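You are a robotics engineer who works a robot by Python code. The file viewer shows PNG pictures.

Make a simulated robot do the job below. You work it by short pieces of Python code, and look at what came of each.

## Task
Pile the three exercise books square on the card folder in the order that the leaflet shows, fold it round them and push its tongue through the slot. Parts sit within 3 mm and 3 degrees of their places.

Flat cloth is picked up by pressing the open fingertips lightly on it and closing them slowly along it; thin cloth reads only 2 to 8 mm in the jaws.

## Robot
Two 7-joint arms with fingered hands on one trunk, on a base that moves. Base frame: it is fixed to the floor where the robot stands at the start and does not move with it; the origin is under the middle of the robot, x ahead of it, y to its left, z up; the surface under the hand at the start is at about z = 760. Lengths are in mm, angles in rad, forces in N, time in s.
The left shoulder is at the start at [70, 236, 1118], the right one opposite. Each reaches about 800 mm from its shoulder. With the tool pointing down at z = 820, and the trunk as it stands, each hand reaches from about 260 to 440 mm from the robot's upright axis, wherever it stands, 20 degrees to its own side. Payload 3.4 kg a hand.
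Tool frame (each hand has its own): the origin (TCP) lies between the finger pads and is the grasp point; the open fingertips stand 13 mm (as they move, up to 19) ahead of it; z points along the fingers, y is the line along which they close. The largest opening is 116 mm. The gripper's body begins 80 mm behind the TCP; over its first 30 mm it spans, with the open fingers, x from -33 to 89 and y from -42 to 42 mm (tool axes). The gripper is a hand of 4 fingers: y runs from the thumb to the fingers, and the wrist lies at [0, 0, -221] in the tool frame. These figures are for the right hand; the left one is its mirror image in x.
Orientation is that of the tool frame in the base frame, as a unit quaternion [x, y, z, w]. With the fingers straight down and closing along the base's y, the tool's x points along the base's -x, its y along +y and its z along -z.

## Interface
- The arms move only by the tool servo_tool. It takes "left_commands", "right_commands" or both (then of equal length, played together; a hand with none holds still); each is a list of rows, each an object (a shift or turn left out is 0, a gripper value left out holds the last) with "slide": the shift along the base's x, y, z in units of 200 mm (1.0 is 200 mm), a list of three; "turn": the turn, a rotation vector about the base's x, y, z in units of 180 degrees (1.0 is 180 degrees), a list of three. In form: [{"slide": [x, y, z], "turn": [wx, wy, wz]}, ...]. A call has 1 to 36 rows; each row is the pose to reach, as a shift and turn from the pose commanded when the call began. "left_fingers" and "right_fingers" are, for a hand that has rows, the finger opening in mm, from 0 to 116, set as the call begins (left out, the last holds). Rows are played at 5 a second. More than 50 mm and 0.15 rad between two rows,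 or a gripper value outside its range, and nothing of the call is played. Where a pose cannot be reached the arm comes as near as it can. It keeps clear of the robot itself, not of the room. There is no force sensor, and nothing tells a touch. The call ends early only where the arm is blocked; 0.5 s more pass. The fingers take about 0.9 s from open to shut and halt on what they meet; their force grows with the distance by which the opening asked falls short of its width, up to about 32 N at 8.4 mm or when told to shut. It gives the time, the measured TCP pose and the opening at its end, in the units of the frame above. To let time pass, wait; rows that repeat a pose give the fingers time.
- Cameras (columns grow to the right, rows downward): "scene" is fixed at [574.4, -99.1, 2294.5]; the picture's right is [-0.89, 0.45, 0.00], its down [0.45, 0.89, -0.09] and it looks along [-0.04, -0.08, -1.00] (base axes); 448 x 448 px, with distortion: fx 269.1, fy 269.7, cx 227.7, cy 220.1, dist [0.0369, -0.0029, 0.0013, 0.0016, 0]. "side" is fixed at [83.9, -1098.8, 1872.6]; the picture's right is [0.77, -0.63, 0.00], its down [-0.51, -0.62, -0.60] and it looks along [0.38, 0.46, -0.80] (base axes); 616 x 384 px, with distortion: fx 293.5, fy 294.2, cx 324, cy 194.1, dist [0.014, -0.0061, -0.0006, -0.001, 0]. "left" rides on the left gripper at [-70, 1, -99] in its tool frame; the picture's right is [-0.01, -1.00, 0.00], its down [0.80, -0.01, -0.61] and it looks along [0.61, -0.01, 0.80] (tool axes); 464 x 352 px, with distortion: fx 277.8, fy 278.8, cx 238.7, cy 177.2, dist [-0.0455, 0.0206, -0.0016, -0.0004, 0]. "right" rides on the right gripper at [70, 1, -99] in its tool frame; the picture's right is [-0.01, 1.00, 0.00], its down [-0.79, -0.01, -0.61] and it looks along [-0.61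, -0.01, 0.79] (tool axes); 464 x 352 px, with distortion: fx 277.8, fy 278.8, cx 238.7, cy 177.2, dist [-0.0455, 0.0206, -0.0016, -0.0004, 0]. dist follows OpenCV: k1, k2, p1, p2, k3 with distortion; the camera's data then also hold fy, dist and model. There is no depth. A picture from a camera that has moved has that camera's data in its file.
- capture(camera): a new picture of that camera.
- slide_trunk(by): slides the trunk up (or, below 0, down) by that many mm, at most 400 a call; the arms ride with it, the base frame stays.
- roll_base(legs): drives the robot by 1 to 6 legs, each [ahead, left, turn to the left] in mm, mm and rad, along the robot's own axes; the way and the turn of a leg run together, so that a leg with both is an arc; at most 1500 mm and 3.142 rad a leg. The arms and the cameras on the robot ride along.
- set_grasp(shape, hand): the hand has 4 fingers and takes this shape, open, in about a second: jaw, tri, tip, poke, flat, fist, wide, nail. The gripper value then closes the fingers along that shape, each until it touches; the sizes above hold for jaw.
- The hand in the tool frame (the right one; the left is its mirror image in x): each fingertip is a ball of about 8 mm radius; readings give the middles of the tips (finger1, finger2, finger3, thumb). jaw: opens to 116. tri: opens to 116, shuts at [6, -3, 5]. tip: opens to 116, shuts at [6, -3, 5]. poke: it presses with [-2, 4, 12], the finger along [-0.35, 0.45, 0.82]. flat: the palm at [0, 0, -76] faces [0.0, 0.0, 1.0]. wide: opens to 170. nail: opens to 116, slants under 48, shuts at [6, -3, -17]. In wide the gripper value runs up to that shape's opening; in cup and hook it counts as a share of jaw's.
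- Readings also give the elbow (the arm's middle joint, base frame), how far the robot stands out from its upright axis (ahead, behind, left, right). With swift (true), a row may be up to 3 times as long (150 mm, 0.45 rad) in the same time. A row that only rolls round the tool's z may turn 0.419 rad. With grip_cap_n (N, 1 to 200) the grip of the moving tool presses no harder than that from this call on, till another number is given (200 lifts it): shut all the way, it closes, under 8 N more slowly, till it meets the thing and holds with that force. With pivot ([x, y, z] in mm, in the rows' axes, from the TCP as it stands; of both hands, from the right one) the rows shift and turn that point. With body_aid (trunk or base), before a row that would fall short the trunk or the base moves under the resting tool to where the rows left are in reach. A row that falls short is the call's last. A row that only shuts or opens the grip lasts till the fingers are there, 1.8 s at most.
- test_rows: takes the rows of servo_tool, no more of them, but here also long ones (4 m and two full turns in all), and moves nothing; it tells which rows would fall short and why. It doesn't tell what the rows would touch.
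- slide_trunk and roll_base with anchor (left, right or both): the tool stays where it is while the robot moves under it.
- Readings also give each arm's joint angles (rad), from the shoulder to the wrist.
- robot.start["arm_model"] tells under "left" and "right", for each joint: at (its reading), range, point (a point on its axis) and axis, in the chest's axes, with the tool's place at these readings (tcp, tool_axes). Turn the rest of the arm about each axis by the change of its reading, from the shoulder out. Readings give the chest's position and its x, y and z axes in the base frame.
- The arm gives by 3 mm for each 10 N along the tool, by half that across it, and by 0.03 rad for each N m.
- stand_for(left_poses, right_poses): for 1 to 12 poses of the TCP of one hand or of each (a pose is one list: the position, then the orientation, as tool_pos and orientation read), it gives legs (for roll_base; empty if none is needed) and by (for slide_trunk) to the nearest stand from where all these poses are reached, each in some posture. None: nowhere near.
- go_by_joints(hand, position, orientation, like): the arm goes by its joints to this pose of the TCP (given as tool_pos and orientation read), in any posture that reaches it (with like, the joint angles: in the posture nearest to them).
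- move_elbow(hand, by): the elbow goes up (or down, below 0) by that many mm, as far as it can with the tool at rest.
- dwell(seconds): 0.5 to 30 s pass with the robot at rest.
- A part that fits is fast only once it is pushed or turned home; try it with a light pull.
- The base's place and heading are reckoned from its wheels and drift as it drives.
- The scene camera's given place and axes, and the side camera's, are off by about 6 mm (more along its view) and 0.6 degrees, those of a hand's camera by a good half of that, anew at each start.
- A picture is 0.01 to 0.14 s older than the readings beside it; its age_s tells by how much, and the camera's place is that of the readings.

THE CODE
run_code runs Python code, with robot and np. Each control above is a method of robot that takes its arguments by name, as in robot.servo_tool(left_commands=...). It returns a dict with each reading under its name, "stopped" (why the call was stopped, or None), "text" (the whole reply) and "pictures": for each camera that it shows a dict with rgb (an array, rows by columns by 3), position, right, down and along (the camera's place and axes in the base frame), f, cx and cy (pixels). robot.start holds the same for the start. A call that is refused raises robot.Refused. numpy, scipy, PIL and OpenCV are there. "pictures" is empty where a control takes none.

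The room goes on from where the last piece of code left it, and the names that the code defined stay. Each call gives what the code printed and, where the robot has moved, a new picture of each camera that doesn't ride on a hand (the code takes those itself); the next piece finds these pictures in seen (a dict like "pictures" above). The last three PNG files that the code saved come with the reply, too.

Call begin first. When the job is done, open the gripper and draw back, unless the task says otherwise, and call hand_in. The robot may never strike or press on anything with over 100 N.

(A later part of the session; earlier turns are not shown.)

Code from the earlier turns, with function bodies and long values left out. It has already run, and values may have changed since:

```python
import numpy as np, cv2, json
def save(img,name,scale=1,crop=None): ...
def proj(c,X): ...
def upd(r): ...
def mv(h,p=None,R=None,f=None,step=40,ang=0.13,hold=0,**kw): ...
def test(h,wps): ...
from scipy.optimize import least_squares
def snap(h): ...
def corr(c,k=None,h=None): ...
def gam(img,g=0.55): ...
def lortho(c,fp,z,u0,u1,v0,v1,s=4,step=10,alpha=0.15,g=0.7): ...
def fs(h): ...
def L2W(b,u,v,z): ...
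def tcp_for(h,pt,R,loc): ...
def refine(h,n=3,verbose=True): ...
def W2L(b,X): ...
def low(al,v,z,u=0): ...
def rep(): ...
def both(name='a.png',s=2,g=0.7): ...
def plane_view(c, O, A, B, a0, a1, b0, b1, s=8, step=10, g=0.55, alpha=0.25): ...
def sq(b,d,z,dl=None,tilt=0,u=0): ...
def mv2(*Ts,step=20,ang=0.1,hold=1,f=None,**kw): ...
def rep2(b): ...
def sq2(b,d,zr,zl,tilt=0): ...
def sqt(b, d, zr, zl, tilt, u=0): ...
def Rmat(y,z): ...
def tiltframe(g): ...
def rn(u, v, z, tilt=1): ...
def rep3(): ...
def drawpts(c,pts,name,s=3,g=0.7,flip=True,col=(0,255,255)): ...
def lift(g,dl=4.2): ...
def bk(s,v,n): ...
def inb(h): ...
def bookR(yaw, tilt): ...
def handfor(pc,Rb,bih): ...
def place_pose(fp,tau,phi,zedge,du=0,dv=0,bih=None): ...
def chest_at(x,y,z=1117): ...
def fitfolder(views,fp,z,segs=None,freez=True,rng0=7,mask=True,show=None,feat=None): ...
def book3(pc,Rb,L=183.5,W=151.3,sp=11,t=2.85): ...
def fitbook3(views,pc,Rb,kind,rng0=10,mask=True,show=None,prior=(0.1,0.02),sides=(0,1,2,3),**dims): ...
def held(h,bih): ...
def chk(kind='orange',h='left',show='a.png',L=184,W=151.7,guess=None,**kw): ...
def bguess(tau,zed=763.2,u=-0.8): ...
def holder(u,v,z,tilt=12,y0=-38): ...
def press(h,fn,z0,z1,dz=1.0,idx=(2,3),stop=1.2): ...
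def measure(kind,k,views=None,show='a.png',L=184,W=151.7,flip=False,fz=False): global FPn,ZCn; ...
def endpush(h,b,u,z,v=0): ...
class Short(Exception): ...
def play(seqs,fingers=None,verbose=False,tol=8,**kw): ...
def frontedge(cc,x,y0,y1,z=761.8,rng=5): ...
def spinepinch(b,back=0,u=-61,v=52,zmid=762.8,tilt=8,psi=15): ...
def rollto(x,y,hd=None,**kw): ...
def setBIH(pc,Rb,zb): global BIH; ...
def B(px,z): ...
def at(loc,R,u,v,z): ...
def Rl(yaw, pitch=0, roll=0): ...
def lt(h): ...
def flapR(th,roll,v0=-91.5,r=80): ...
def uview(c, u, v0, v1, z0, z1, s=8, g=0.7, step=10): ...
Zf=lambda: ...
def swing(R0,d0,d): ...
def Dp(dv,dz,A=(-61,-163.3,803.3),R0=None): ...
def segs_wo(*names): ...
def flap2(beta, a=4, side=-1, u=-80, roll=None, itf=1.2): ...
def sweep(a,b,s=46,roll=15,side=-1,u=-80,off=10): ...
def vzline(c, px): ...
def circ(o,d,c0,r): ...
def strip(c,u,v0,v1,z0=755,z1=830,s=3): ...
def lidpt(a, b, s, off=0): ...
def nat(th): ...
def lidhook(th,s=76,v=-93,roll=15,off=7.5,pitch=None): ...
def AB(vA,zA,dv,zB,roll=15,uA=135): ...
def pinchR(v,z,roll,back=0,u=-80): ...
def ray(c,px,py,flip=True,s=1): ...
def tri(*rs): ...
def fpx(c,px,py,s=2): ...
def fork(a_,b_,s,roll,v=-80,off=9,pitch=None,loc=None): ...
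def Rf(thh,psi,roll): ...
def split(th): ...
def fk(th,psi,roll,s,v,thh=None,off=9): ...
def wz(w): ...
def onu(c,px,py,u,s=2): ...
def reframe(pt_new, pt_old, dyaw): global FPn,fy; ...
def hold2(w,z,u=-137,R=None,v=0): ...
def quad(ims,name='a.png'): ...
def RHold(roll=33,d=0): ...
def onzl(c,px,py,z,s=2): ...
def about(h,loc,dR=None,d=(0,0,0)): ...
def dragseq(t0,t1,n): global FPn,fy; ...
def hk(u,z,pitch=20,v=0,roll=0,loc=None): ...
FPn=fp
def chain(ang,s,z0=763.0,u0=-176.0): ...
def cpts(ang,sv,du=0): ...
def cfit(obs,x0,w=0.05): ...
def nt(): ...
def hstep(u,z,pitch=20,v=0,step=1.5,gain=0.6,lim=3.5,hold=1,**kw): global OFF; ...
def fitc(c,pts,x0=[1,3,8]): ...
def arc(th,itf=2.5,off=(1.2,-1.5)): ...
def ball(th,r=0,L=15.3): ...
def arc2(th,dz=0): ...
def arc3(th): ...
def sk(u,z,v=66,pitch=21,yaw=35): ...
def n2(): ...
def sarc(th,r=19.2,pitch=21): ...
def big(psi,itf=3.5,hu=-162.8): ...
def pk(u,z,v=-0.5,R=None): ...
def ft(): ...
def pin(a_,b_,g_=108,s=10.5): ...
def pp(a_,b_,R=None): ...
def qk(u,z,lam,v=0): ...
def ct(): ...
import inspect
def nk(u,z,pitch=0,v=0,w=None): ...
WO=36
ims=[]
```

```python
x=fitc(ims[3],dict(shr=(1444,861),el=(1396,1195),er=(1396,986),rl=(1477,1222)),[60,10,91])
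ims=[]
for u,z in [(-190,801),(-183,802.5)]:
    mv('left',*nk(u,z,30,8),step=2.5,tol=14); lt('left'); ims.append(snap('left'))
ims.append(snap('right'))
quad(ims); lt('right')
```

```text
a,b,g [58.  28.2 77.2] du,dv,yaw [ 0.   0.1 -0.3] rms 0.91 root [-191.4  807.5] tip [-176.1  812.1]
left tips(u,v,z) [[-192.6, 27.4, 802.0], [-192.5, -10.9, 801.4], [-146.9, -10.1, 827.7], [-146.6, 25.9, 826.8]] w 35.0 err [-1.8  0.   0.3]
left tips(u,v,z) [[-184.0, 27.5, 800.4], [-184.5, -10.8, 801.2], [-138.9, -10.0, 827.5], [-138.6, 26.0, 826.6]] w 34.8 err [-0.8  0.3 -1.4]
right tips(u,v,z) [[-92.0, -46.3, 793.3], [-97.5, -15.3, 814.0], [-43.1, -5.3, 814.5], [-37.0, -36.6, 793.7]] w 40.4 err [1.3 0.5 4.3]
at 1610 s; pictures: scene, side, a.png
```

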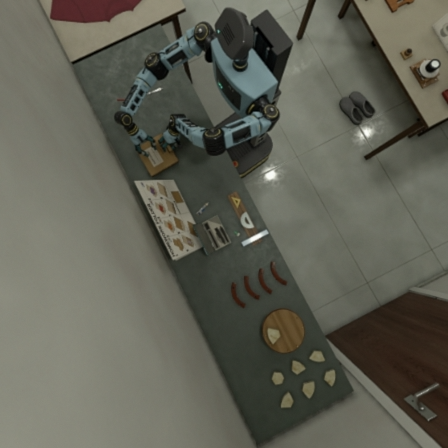

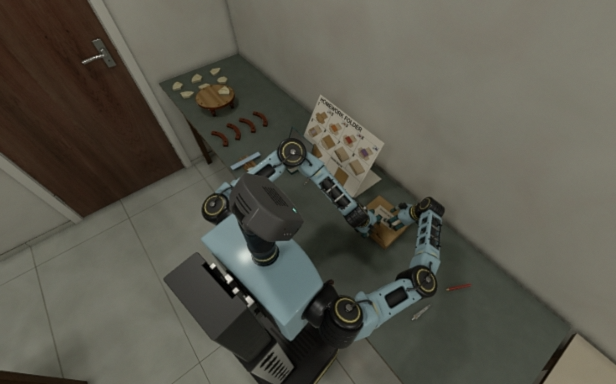

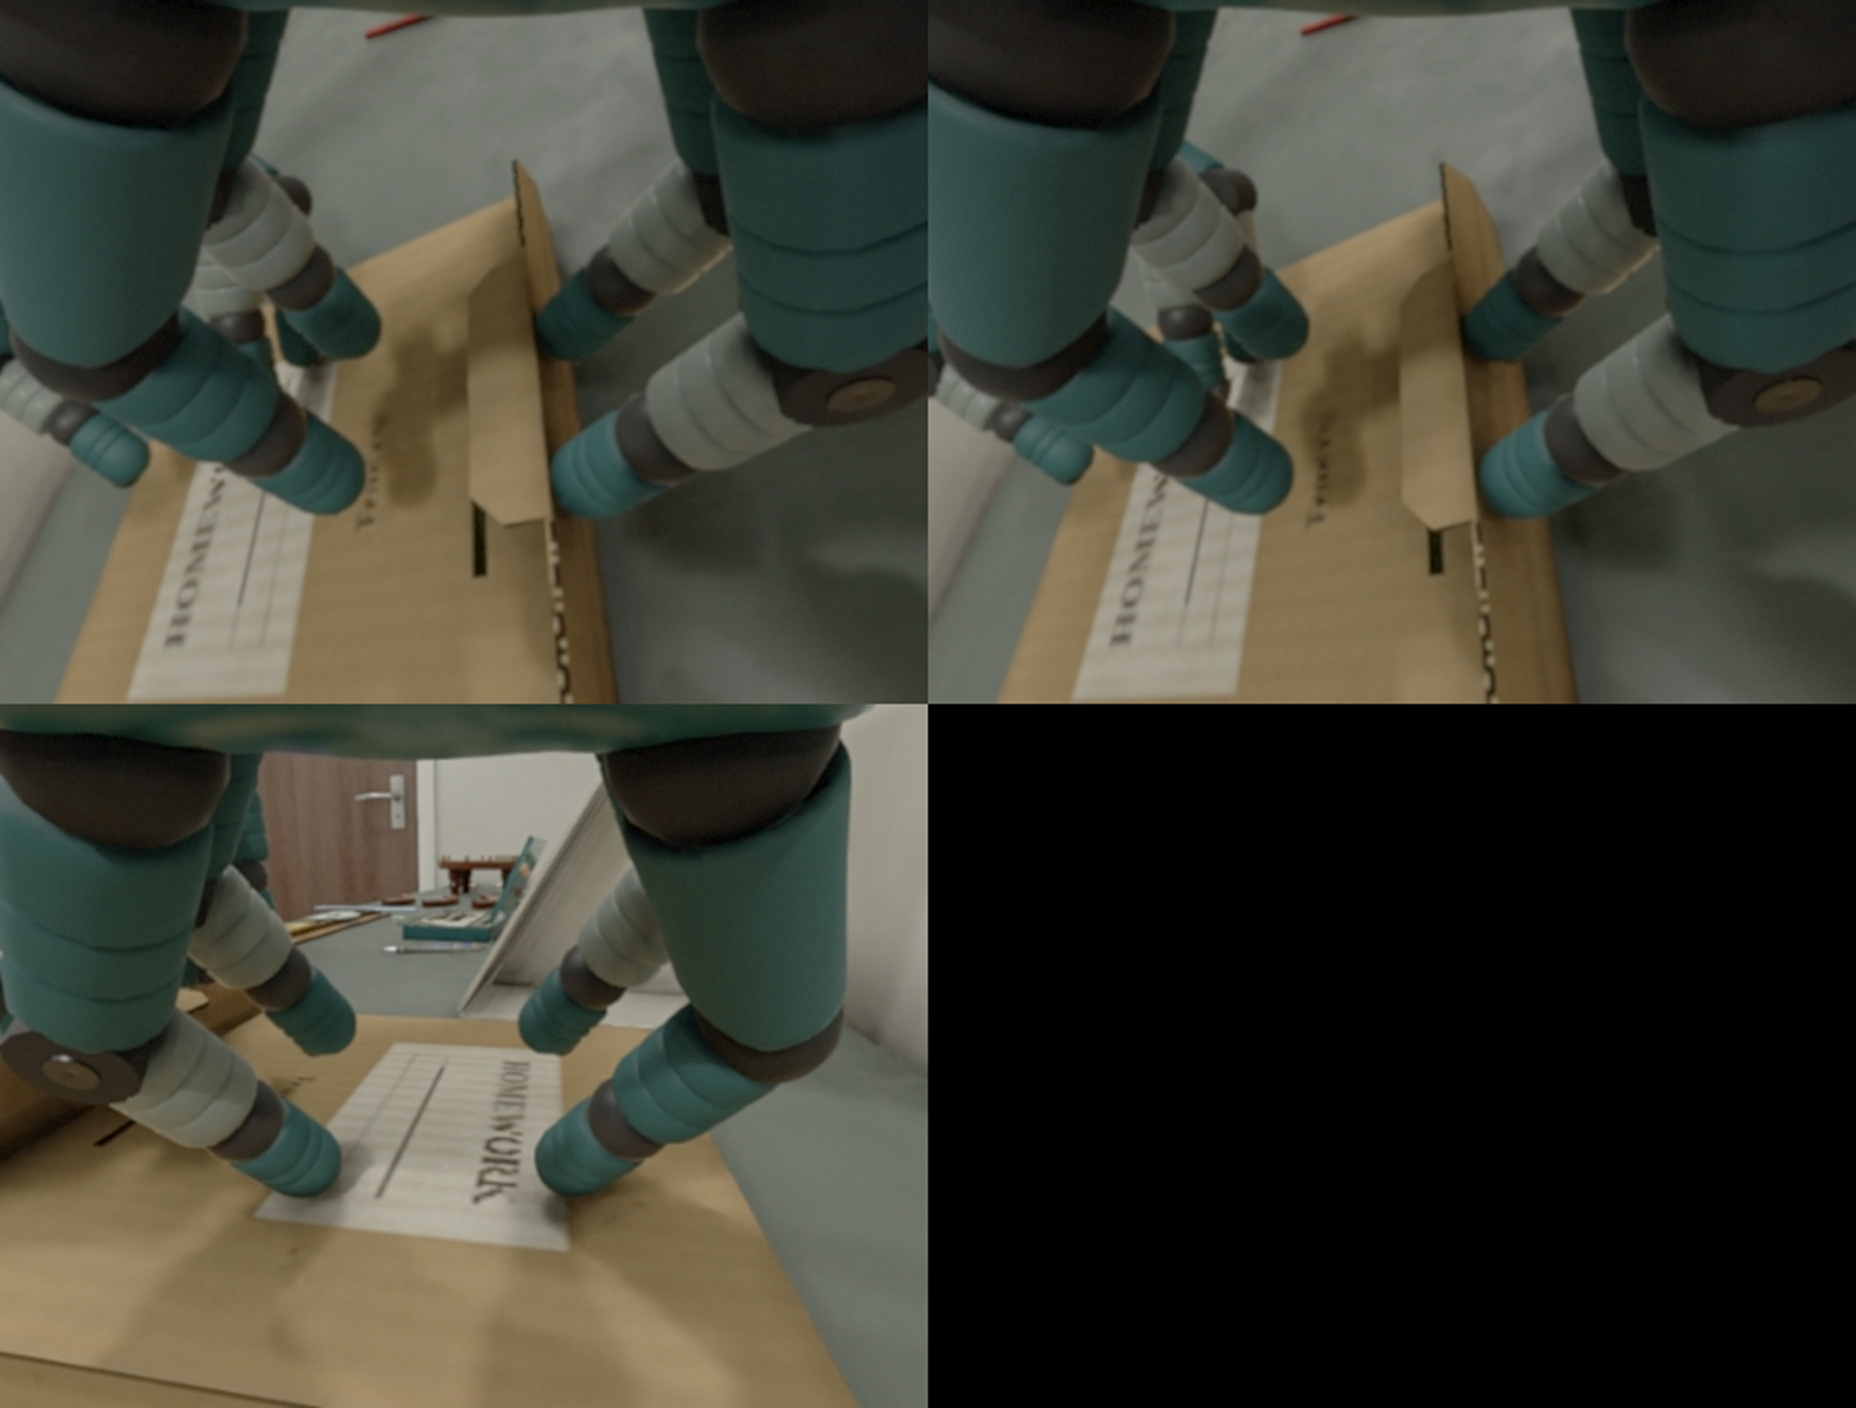

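```python
c=ims[1]
save(gam(c['rgb'][::-1,::-1][70:352,200:340],0.6),'a.png',5)
x=fitc(c,dict(shr=(1442,163),el=(1403,503),er=(1401,305),rl=(1473,521),sl=(1434,530),**{'or':(1475,183)}),[75,30,91])
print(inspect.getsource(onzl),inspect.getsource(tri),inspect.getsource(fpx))
```

```text
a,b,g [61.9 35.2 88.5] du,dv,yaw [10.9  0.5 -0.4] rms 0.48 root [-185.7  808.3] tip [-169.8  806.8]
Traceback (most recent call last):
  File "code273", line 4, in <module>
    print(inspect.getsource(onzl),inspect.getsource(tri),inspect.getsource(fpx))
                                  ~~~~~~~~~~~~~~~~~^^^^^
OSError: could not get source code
at 1610 s; pictures: a.png
```

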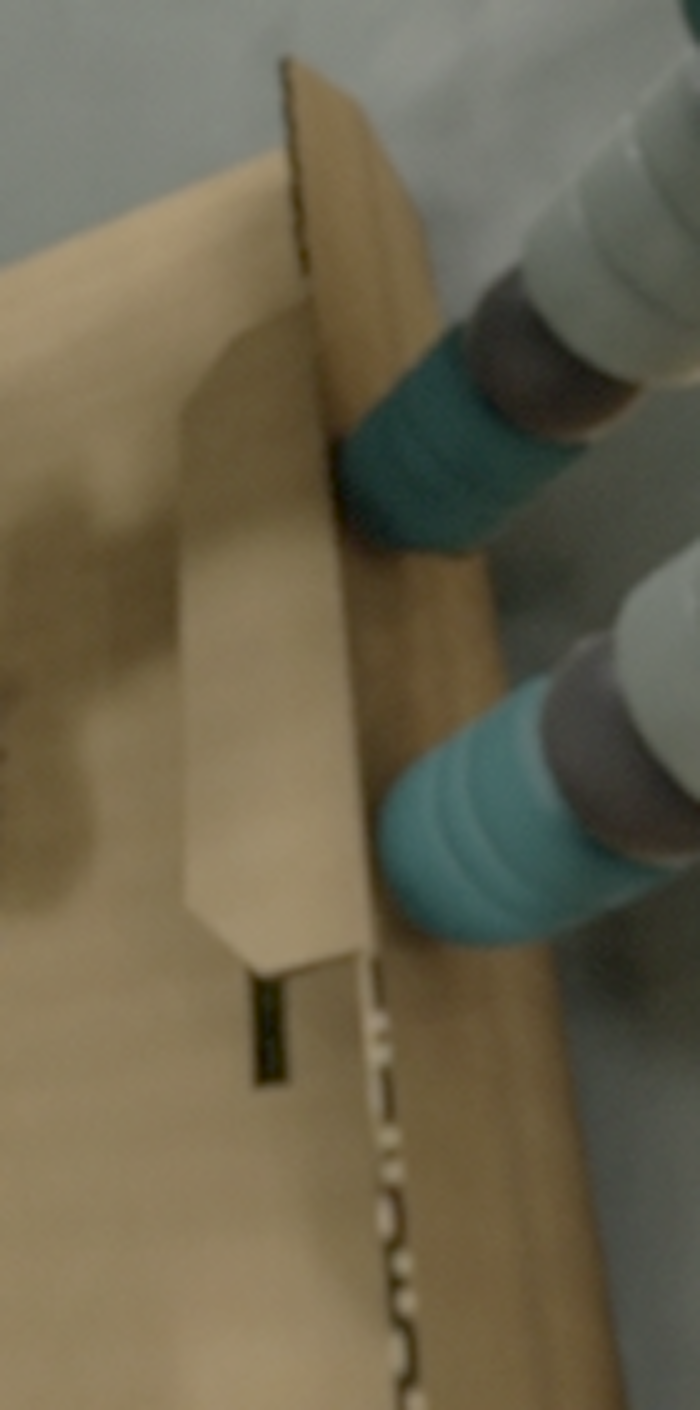

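```python
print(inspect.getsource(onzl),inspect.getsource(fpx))
def slotpos(c,px,py,z=787.5): print('slot end',onzl(c,px%928,py%704,z))
slotpos(c,1436,574); slotpos(ims[0],480,576)
def fitd(c,pts,x0,du=0,w=3):
    names={'rl':(48.6,34),'sl':(57.6,34),'el':(64.6,27),'er':(64.6,-27),'sr':(57.6,-34),'rr':(48.6,-34),'shr':(48.6,-77.5),'or':(26.4,-93.5),'ir':(0,-93.5),'shl':(48.6,77.5),'ol':(26.4,93.5),'il':(0,93.5)}
    obs=[(c,*names[k],p[0]%928,p[1]%704) for k,p in pts.items()]
    def res(x):
        r=[]
        for c_,s,v,px,py in obs:
            cc,uv=fpx(c_,px,py); P=cpts(x[:3],[(s,v+x[4])],x[3])
            P=P+np.array([np.cos(FPn[2]),np.sin(FPn[2]),0])*(-v*np.radians(x[5]))
            r+=list(proj(cc,P)[0]-np.array(uv))
        return np.r_[r,(x[3]-du)*w,x[4]*0.05,x[5]*0.3]
    s=least_squares(res,np.r_[x0,du,0,0]); x=s.x
    print('a,b,g',x[:3].round(1),'du,dv,yaw',x[3:].round(1),'rms',np.sqrt(np.mean(s.fun**2)).round(2),'outer',np.round(chain(x[:3],26.4),1),'root',np.round(chain(x[:3],48.6),1),'tip',np.round(chain(x[:3],64.6),1)); return x
x=fitd(c,dict(shr=(1442,163),el=(1403,503),er=(1401,305),rl=(1473,521),sl=(1434,530),ir=(1498,228),**{'or':(1472,181)}),[75,30,91])
save(lortho(corr(c),FPn,787.5,-200,-90,-100,80,6),'a.png',1)
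```

```text
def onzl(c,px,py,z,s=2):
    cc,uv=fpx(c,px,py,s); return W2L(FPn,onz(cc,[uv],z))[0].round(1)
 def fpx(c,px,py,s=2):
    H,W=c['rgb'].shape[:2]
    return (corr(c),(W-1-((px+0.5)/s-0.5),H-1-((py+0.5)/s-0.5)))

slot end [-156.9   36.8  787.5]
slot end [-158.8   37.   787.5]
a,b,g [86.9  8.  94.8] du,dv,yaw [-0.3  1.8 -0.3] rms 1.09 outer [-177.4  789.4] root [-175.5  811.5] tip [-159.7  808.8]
at 1610 s; pictures: a.png
```

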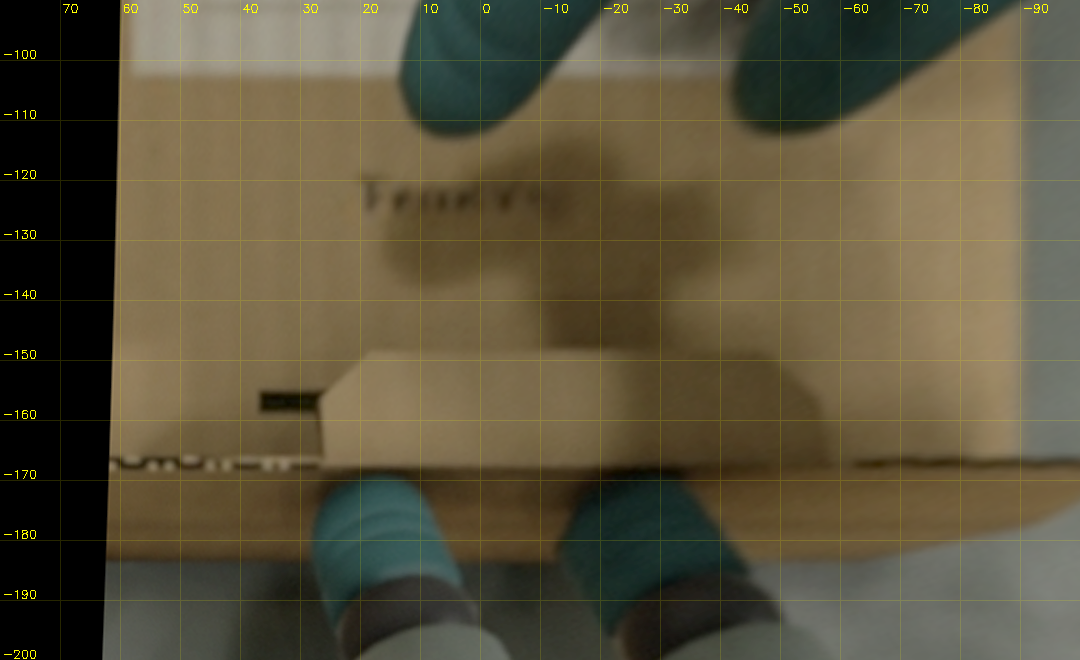

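```python
ims=[]
for w in [29,22,16]:
    WO=w
    mv('left',*nk(-184,802,30,6),f=w,step=4,hold=2,tol=14,grip_cap_n=4); lt('left'); ims.append(snap('left'))
quad(ims)
```

```text
left tips(u,v,z) [[-188.2, 25.1, 801.7], [-186.9, -13.6, 800.9], [-147.7, -12.5, 825.4], [-147.7, 24.4, 826.3]] w 29.3 err [-1.9 -0.3  1.3]
left tips(u,v,z) [[-186.8, 26.4, 803.3], [-186.1, -11.9, 803.3], [-153.5, -11.9, 822.6], [-152.7, 24.7, 822.9]] w 19.2 err [-1.7  1.   2.2]
left tips(u,v,z) [[-187.5, 25.0, 801.3], [-187.2, -13.0, 802.1], [-159.2, -12.6, 818.8], [-157.5, 23.7, 819.2]] w 15.7 err [-1.2  0.1  0.8]
at 1614 s; pictures: scene, side, a.png
```

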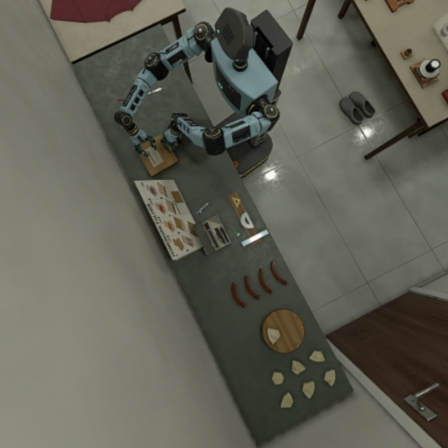

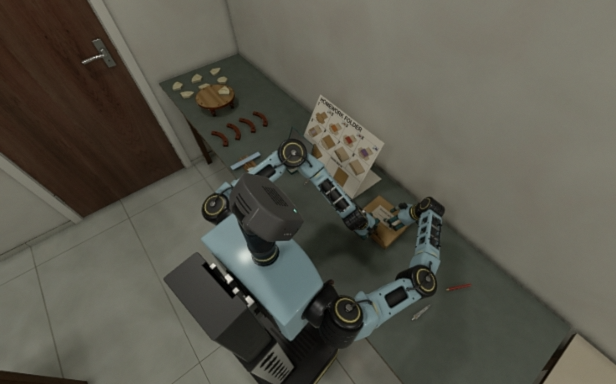

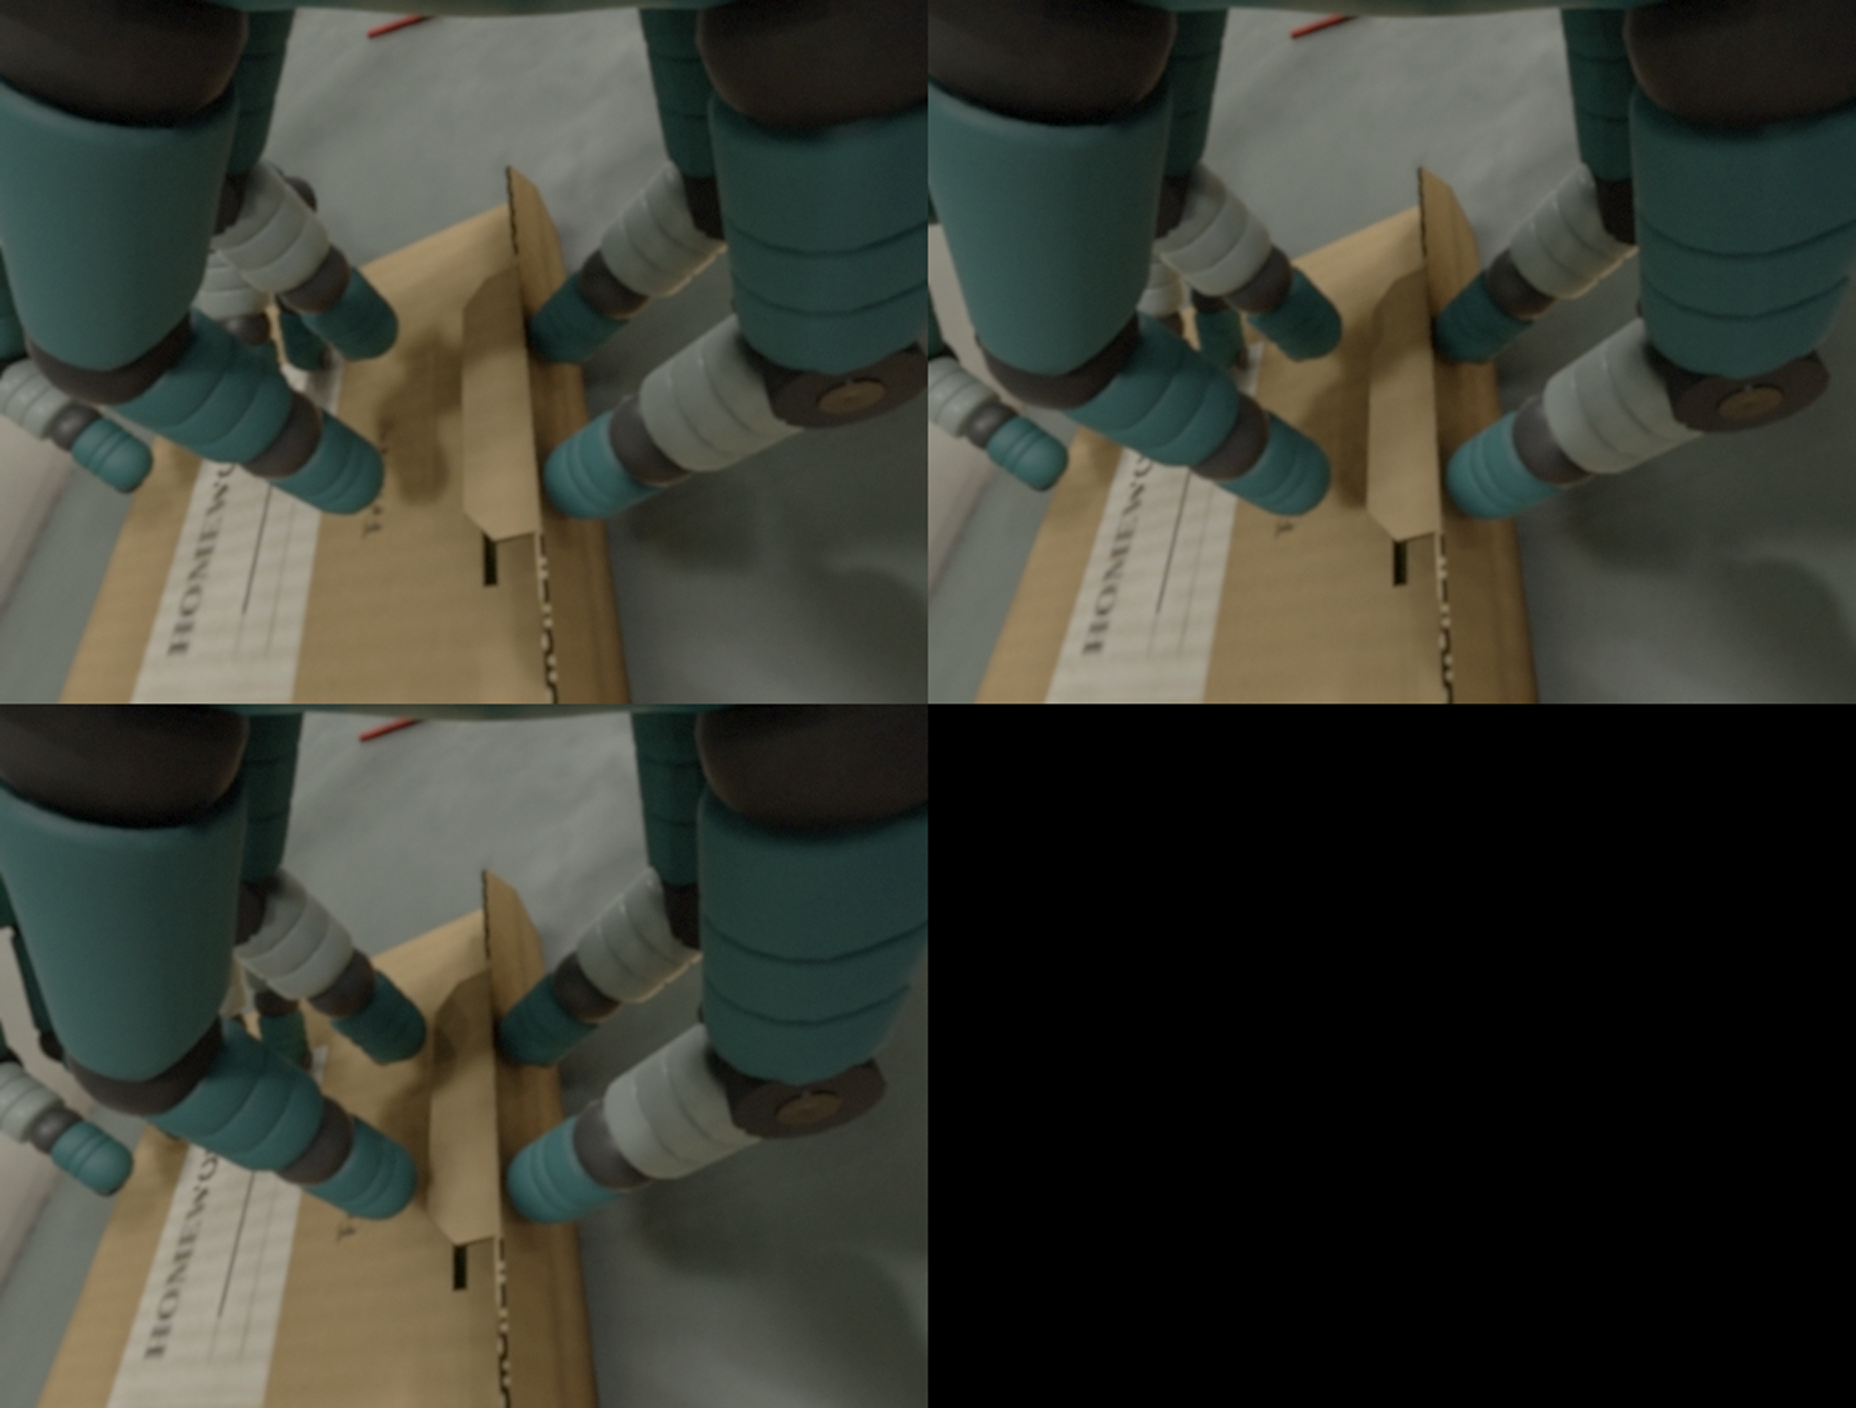

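```python
ims=[]
WO=9
mv('left',*nk(-183,802,32,5),f=9,step=4,hold=2,tol=14,grip_cap_n=4); lt('left'); ims.append(snap('left'))
for p in [22,13]:
    mv('left',*nk(-183,801.5,p,5),step=4,ang=0.05,tol=14); lt('left'); ims.append(snap('left'))
quad(ims)
```

```text
left tips(u,v,z) [[-181.2, 24.1, 806.3], [-181.9, -13.5, 806.7], [-167.3, -14.1, 816.2], [-164.4, 23.8, 816.9]] w 11.1 err [0.2 0.6 1.2]
left tips(u,v,z) [[-185.7, 23.8, 802.6], [-184.1, -13.8, 803.3], [-161.3, -14.2, 812.6], [-160.2, 22.7, 812.0]] w 8.8 err [-0.9 -0.5  1.6]
left tips(u,v,z) [[-185.0, 23.2, 803.1], [-182.7, -14.6, 804.8], [-159.4, -14.9, 809.0], [-158.7, 22.4, 809.1]] w 8.2 err [-0.2 -1.   1.8]
at 1619 s; pictures: scene, side, a.png
```

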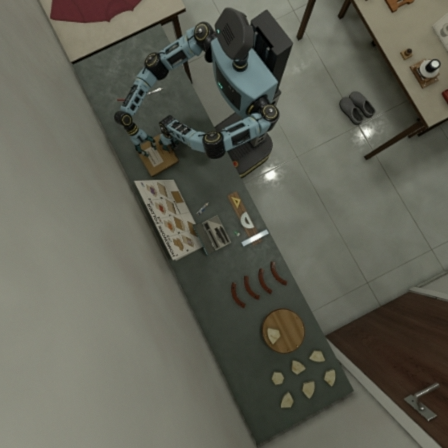

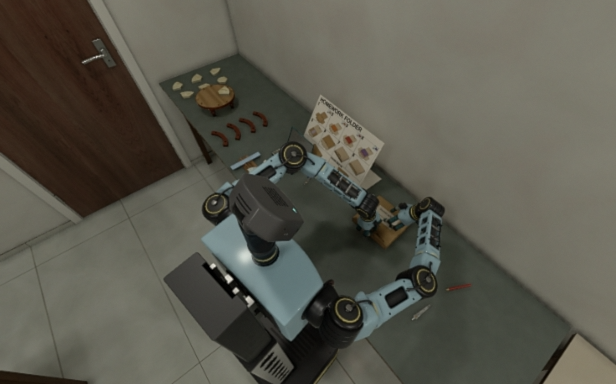

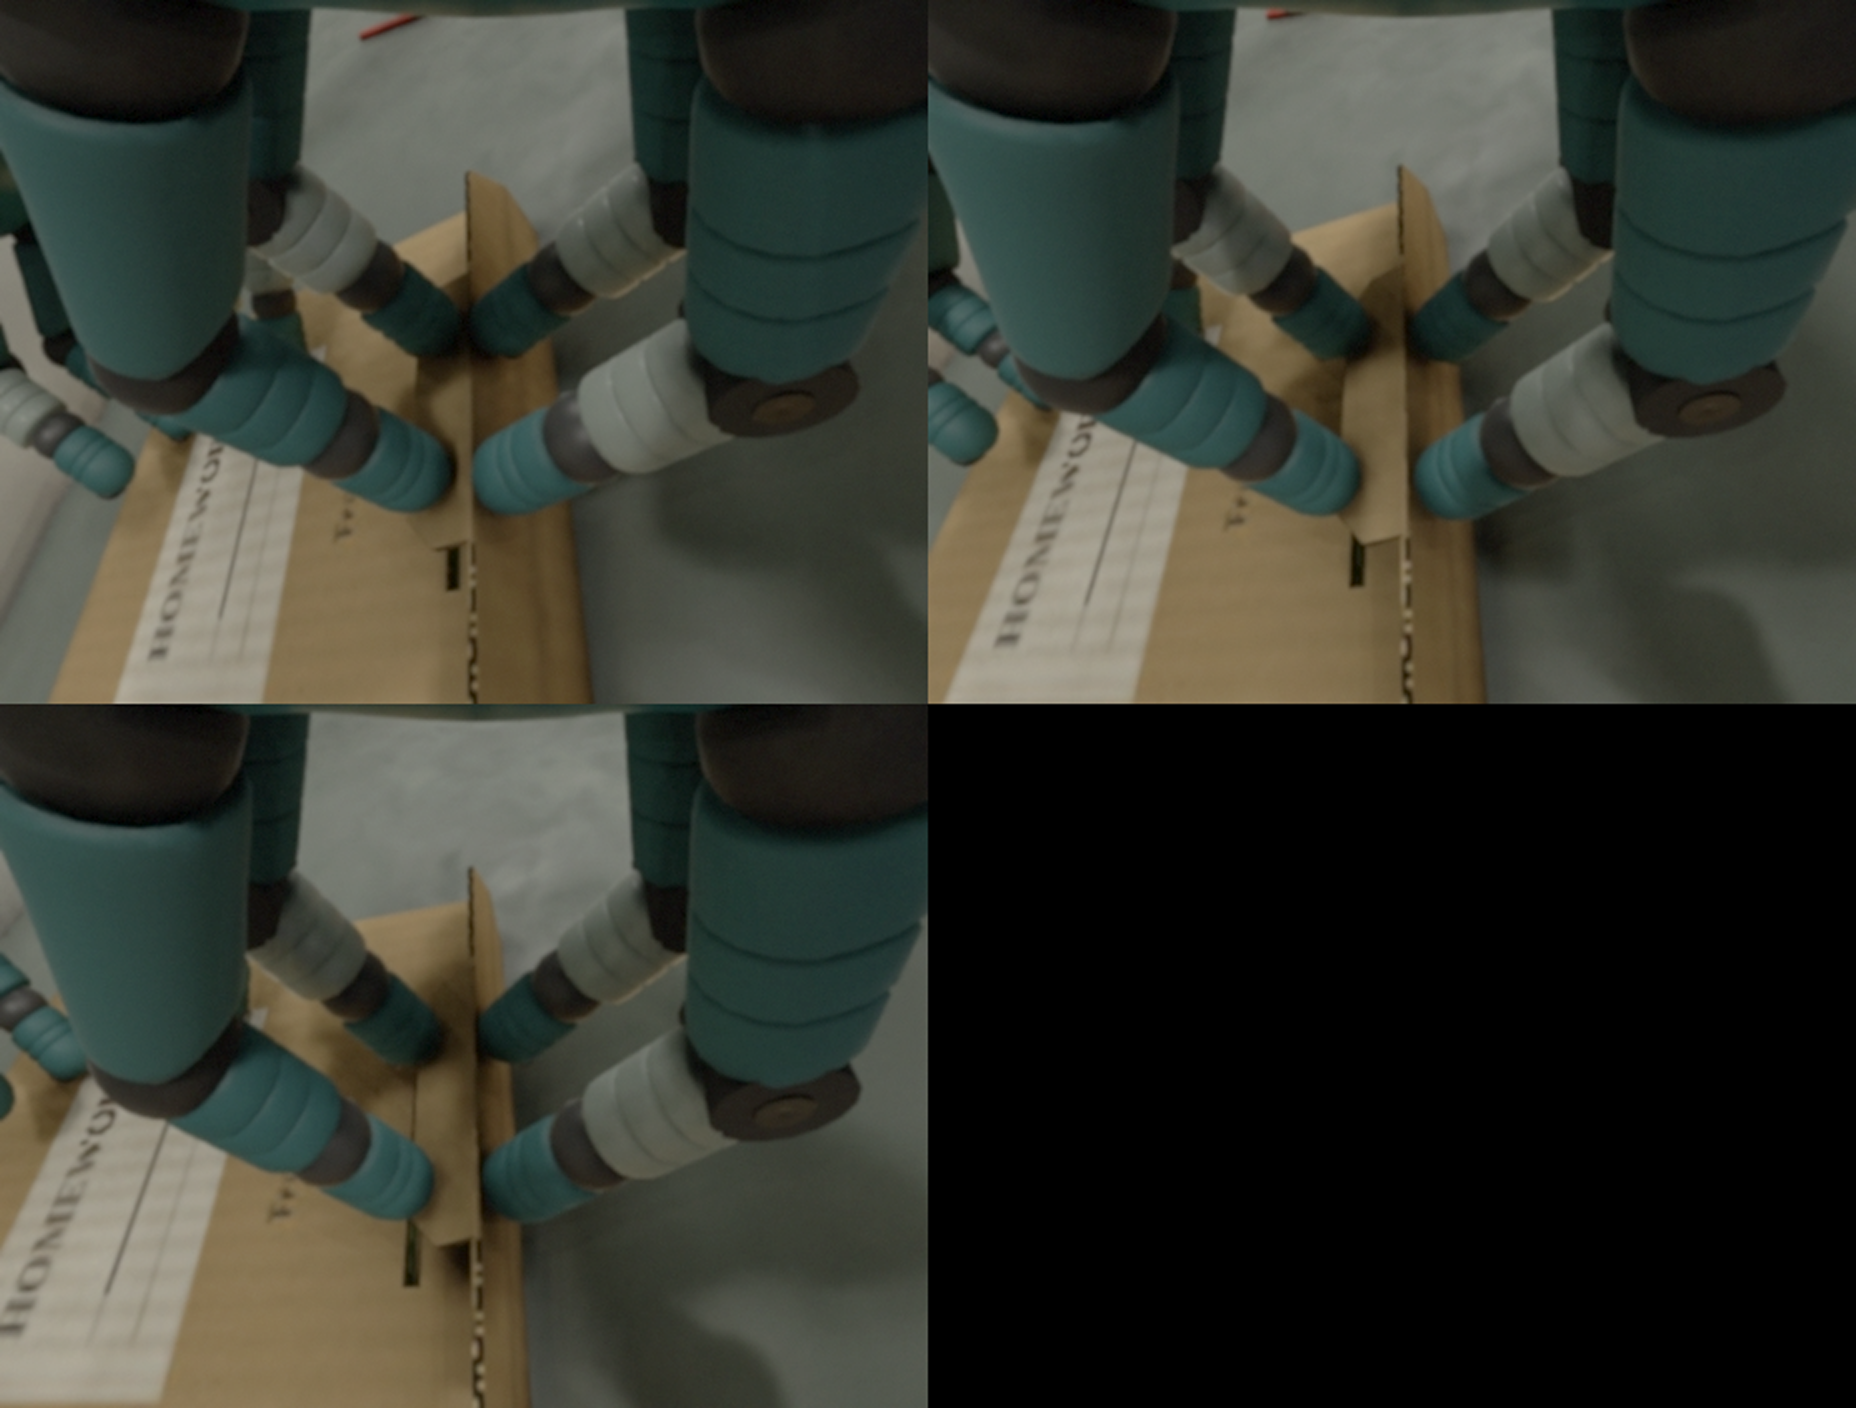

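```python
c=ims[2]; slotpos(c,412,1286)
x=fitd(c,dict(shr=(471,868),el=(414,1222),rl=(473,1239),sl=(439,1246),ir=(501,940),**{'or':(487,890)}),[85,10,120])
ims=[]
for p,z in [(12,798.5),(11,796.5)]:
    mv('left',*nk(-183.5,z,p,5),step=1.5,ang=0.05,tol=14); lt('left'); ims.append(snap('left'))
quad(ims)
```

```text
slot end [-157.1   35.4  787.5]
a,b,g [ 89.5   3.4 119.9] du,dv,yaw [-0.2  0.2 -0.5] rms 1.23 outer [-176.2  789.4] root [-175.1  811.6] tip [-161.7  802.9]
left tips(u,v,z) [[-183.6, 22.4, 799.9], [-183.6, -15.1, 800.5], [-162.1, -15.4, 805.2], [-161.5, 22.6, 804.8]] w 10.2 err [-1.2 -1.4  0.5]
left tips(u,v,z) [[-182.9, 22.6, 800.4], [-182.2, -14.9, 801.4], [-161.7, -15.5, 805.2], [-161.8, 23.4, 806.0]] w 10.1 err [-0.9 -1.5  3. ]
at 1621 s; pictures: scene, side, a.png
```

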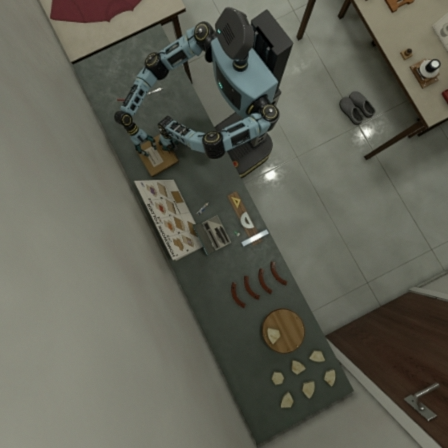

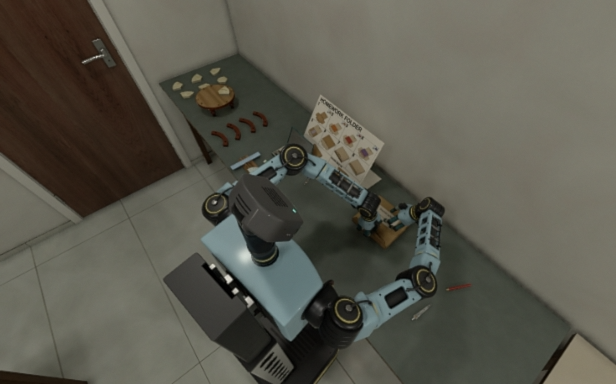

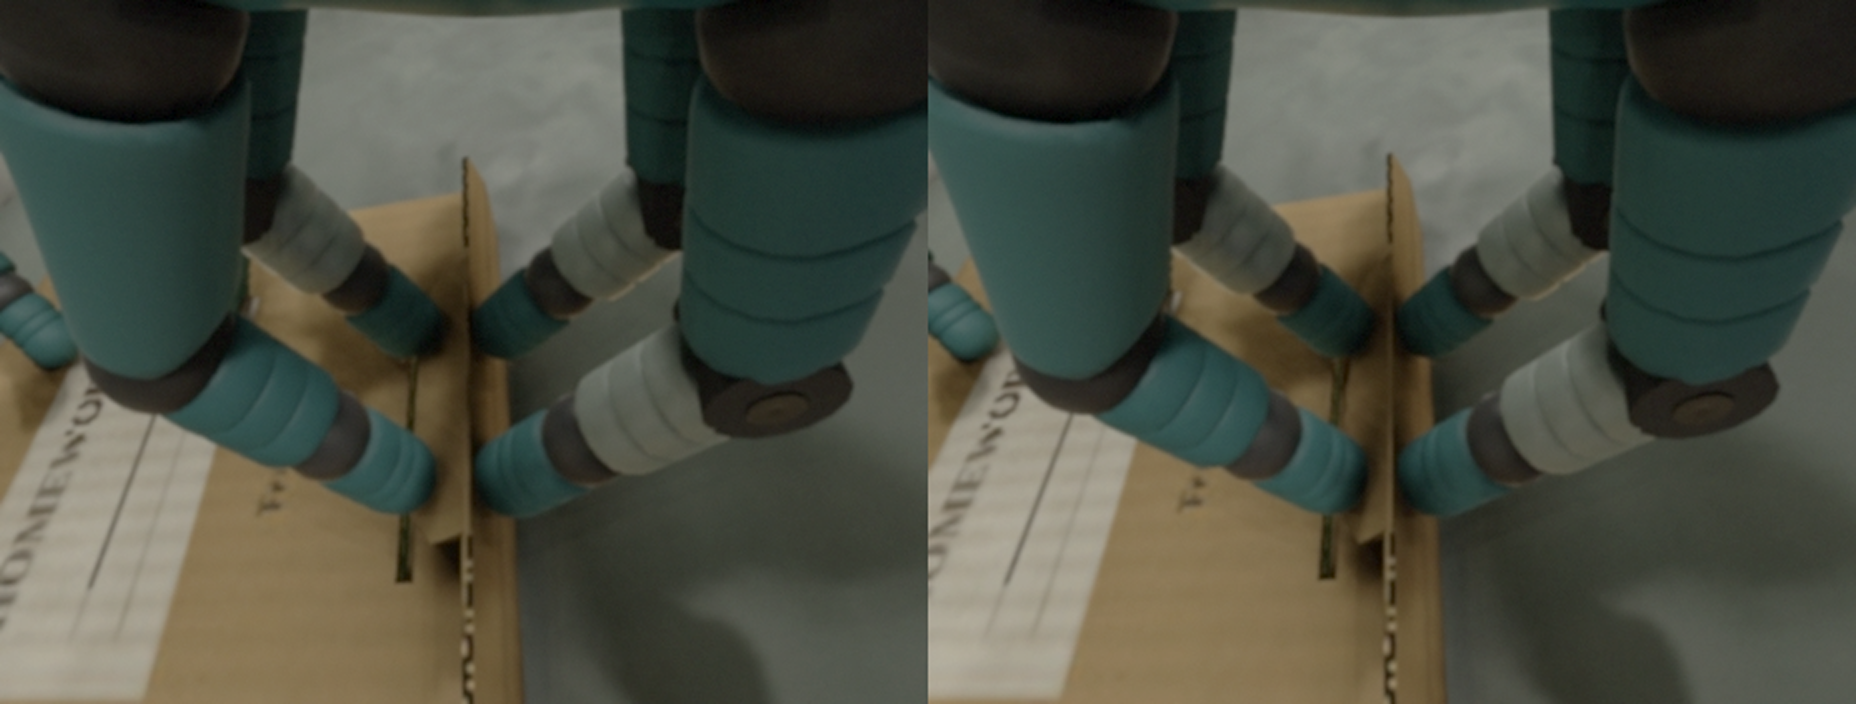

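```python
c=ims[1]; slotpos(c,1327,578)
save(gam(c['rgb'][::-1,::-1][200:320,180:280],0.6),'a.png',8)
x=fitd(c,dict(shr=(1390,154),rl=(1385,532),sl=(1358,544),ir=(1421,228),**{'or':(1407,178)}),[85,10,140])
```

```text
slot end [-155.8   35.9  787.5]
a,b,g [ 93.2   2.5 131.3] du,dv,yaw [-0.1  1.1 -0.2] rms 1.28 outer [-174.5  789.4] root [-172.3  811.5] tip [-161.4  799.8]
at 1621 s; pictures: a.png
```

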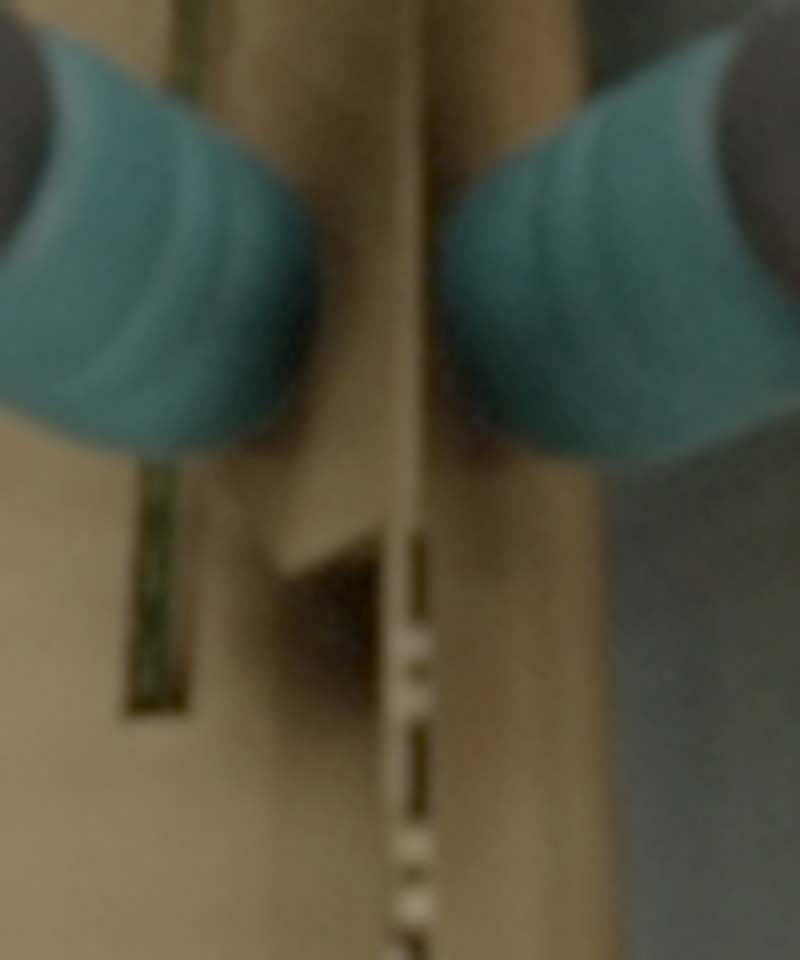

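```python
mv('left',*nk(-183.5,798,11,5),f=5.5,hold=3,tol=14,grip_cap_n=4); lt('left')
c=snap('left'); 
save(gam(c['rgb'][::-1,::-1][200:320,180:280],0.6),'a.png',8)
```

```text
left tips(u,v,z) [[-183.8, 23.3, 800.4], [-183.0, -14.2, 801.4], [-162.4, -14.7, 805.2], [-162.7, 24.2, 806.0]] w 10.2 err [-1.8 -0.8  1.5]
at 1622 s; pictures: scene, side, a.png
```

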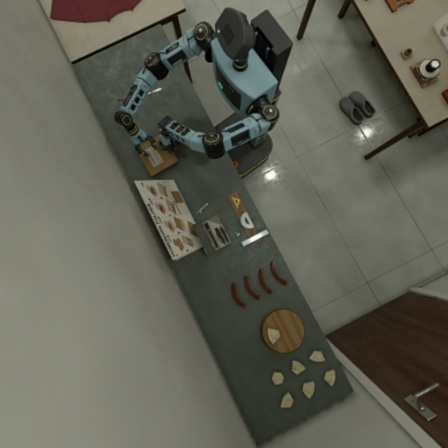

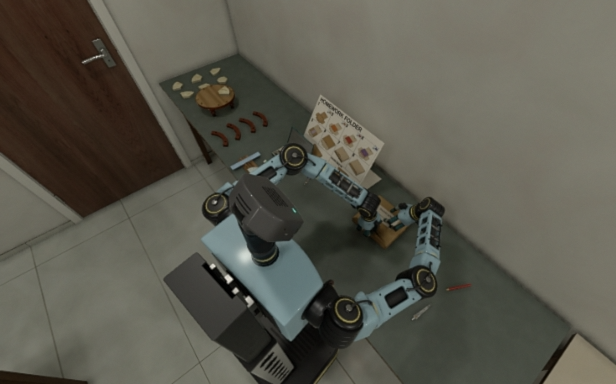

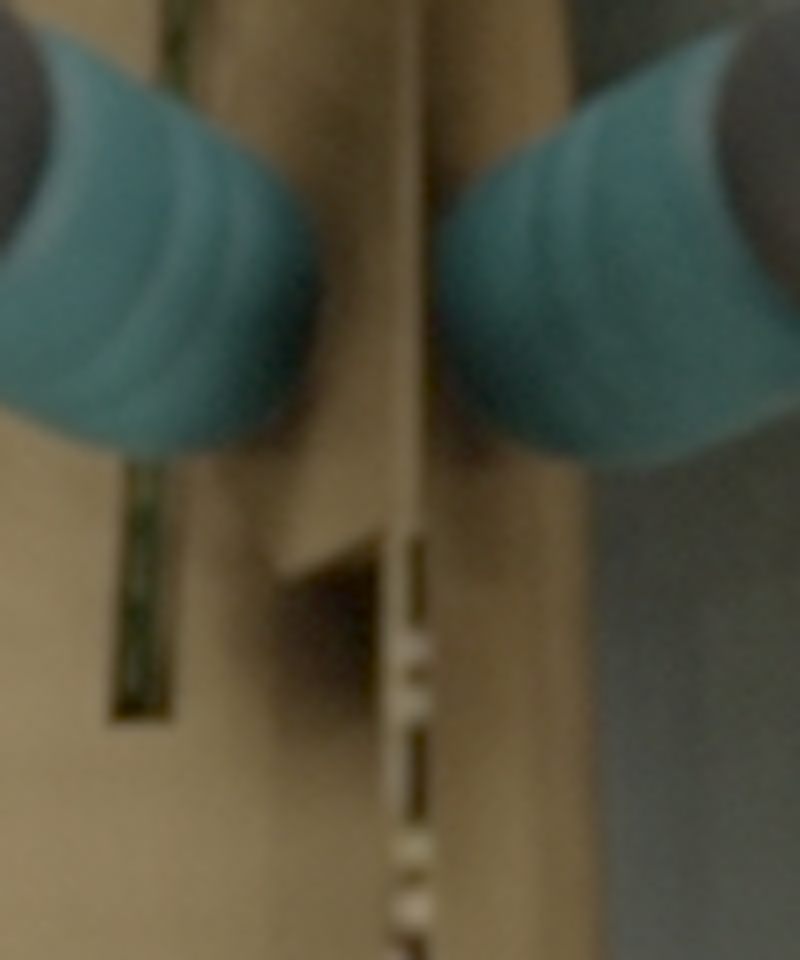

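```python
mv('left',None,None,f=2,hold=4,tol=14,grip_cap_n=6); lt('left')
c=snap('left'); 
save(gam(c['rgb'][::-1,::-1][200:320,180:280],0.6),'a.png',8)
```

```text
left tips(u,v,z) [[-182.3, 23.3, 802.5], [-182.3, -15.1, 800.6], [-163.5, -14.9, 806.2], [-162.6, 24.2, 805.9]] w 10.0 err [-1.8 -0.8  1.4]
at 1624 s; pictures: scene, side, a.png
```

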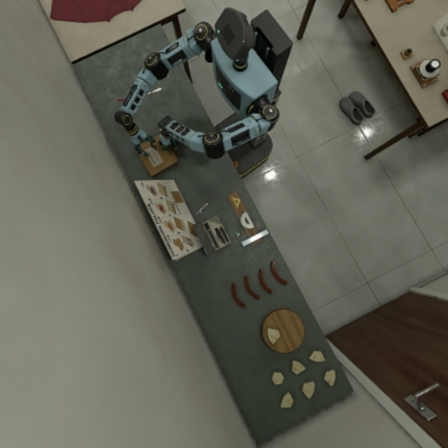

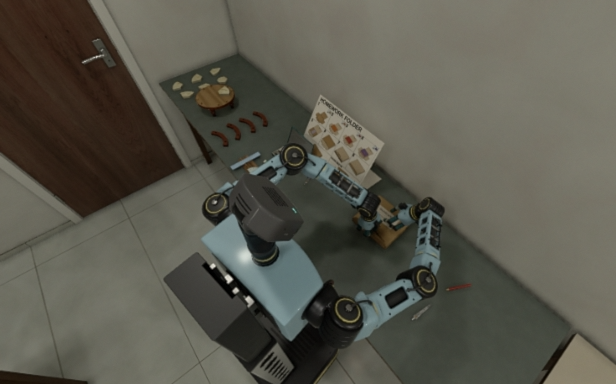

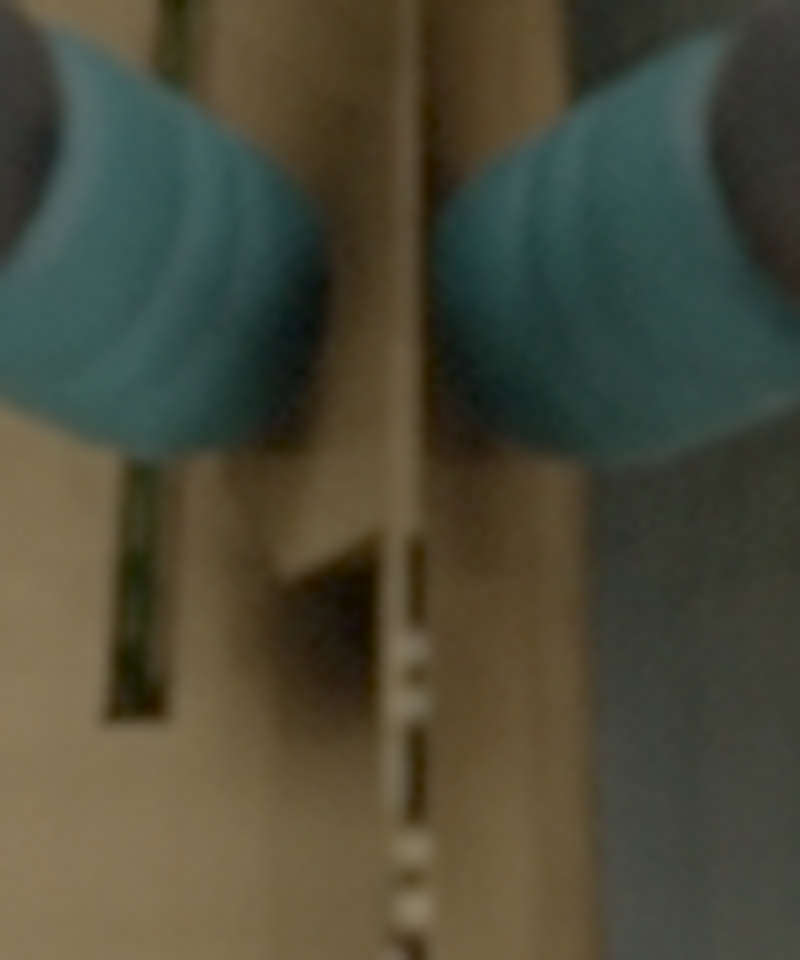

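```python
mv('left',None,None,f=6,hold=2,tol=14,grip_cap_n=4)
upd(robot.dwell(seconds=2.5))
WO=20
mv('left',*nk(-183.5,802,14,5),f=20,step=8,hold=2,tol=14,grip_cap_n=200); lt('left')
ims=[snap('left')]
mv('left',*nk(-183.5,802.5,28,5),step=8,hold=1,tol=14); lt('left')
ims.append(snap('left')); quad(ims); lt('right')
```

```text
left tips(u,v,z) [[-182.6, 24.7, 805.2], [-183.4, -13.4, 806.0], [-153.3, -12.7, 813.0], [-154.0, 24.8, 814.5]] w 19.1 err [-1.8  0.4  2.3]
left tips(u,v,z) [[-182.2, 24.1, 804.8], [-181.0, -14.2, 806.1], [-155.6, -13.3, 819.6], [-156.7, 24.2, 820.8]] w 18.3 err [-1.  -0.1  0.8]
right tips(u,v,z) [[-92.8, -46.7, 793.9], [-97.3, -15.3, 814.3], [-42.7, -5.7, 814.8], [-37.0, -36.7, 794.1]] w 40.1 err [1.5 0.3 4.6]
at 1630 s; pictures: scene, side, a.png
```

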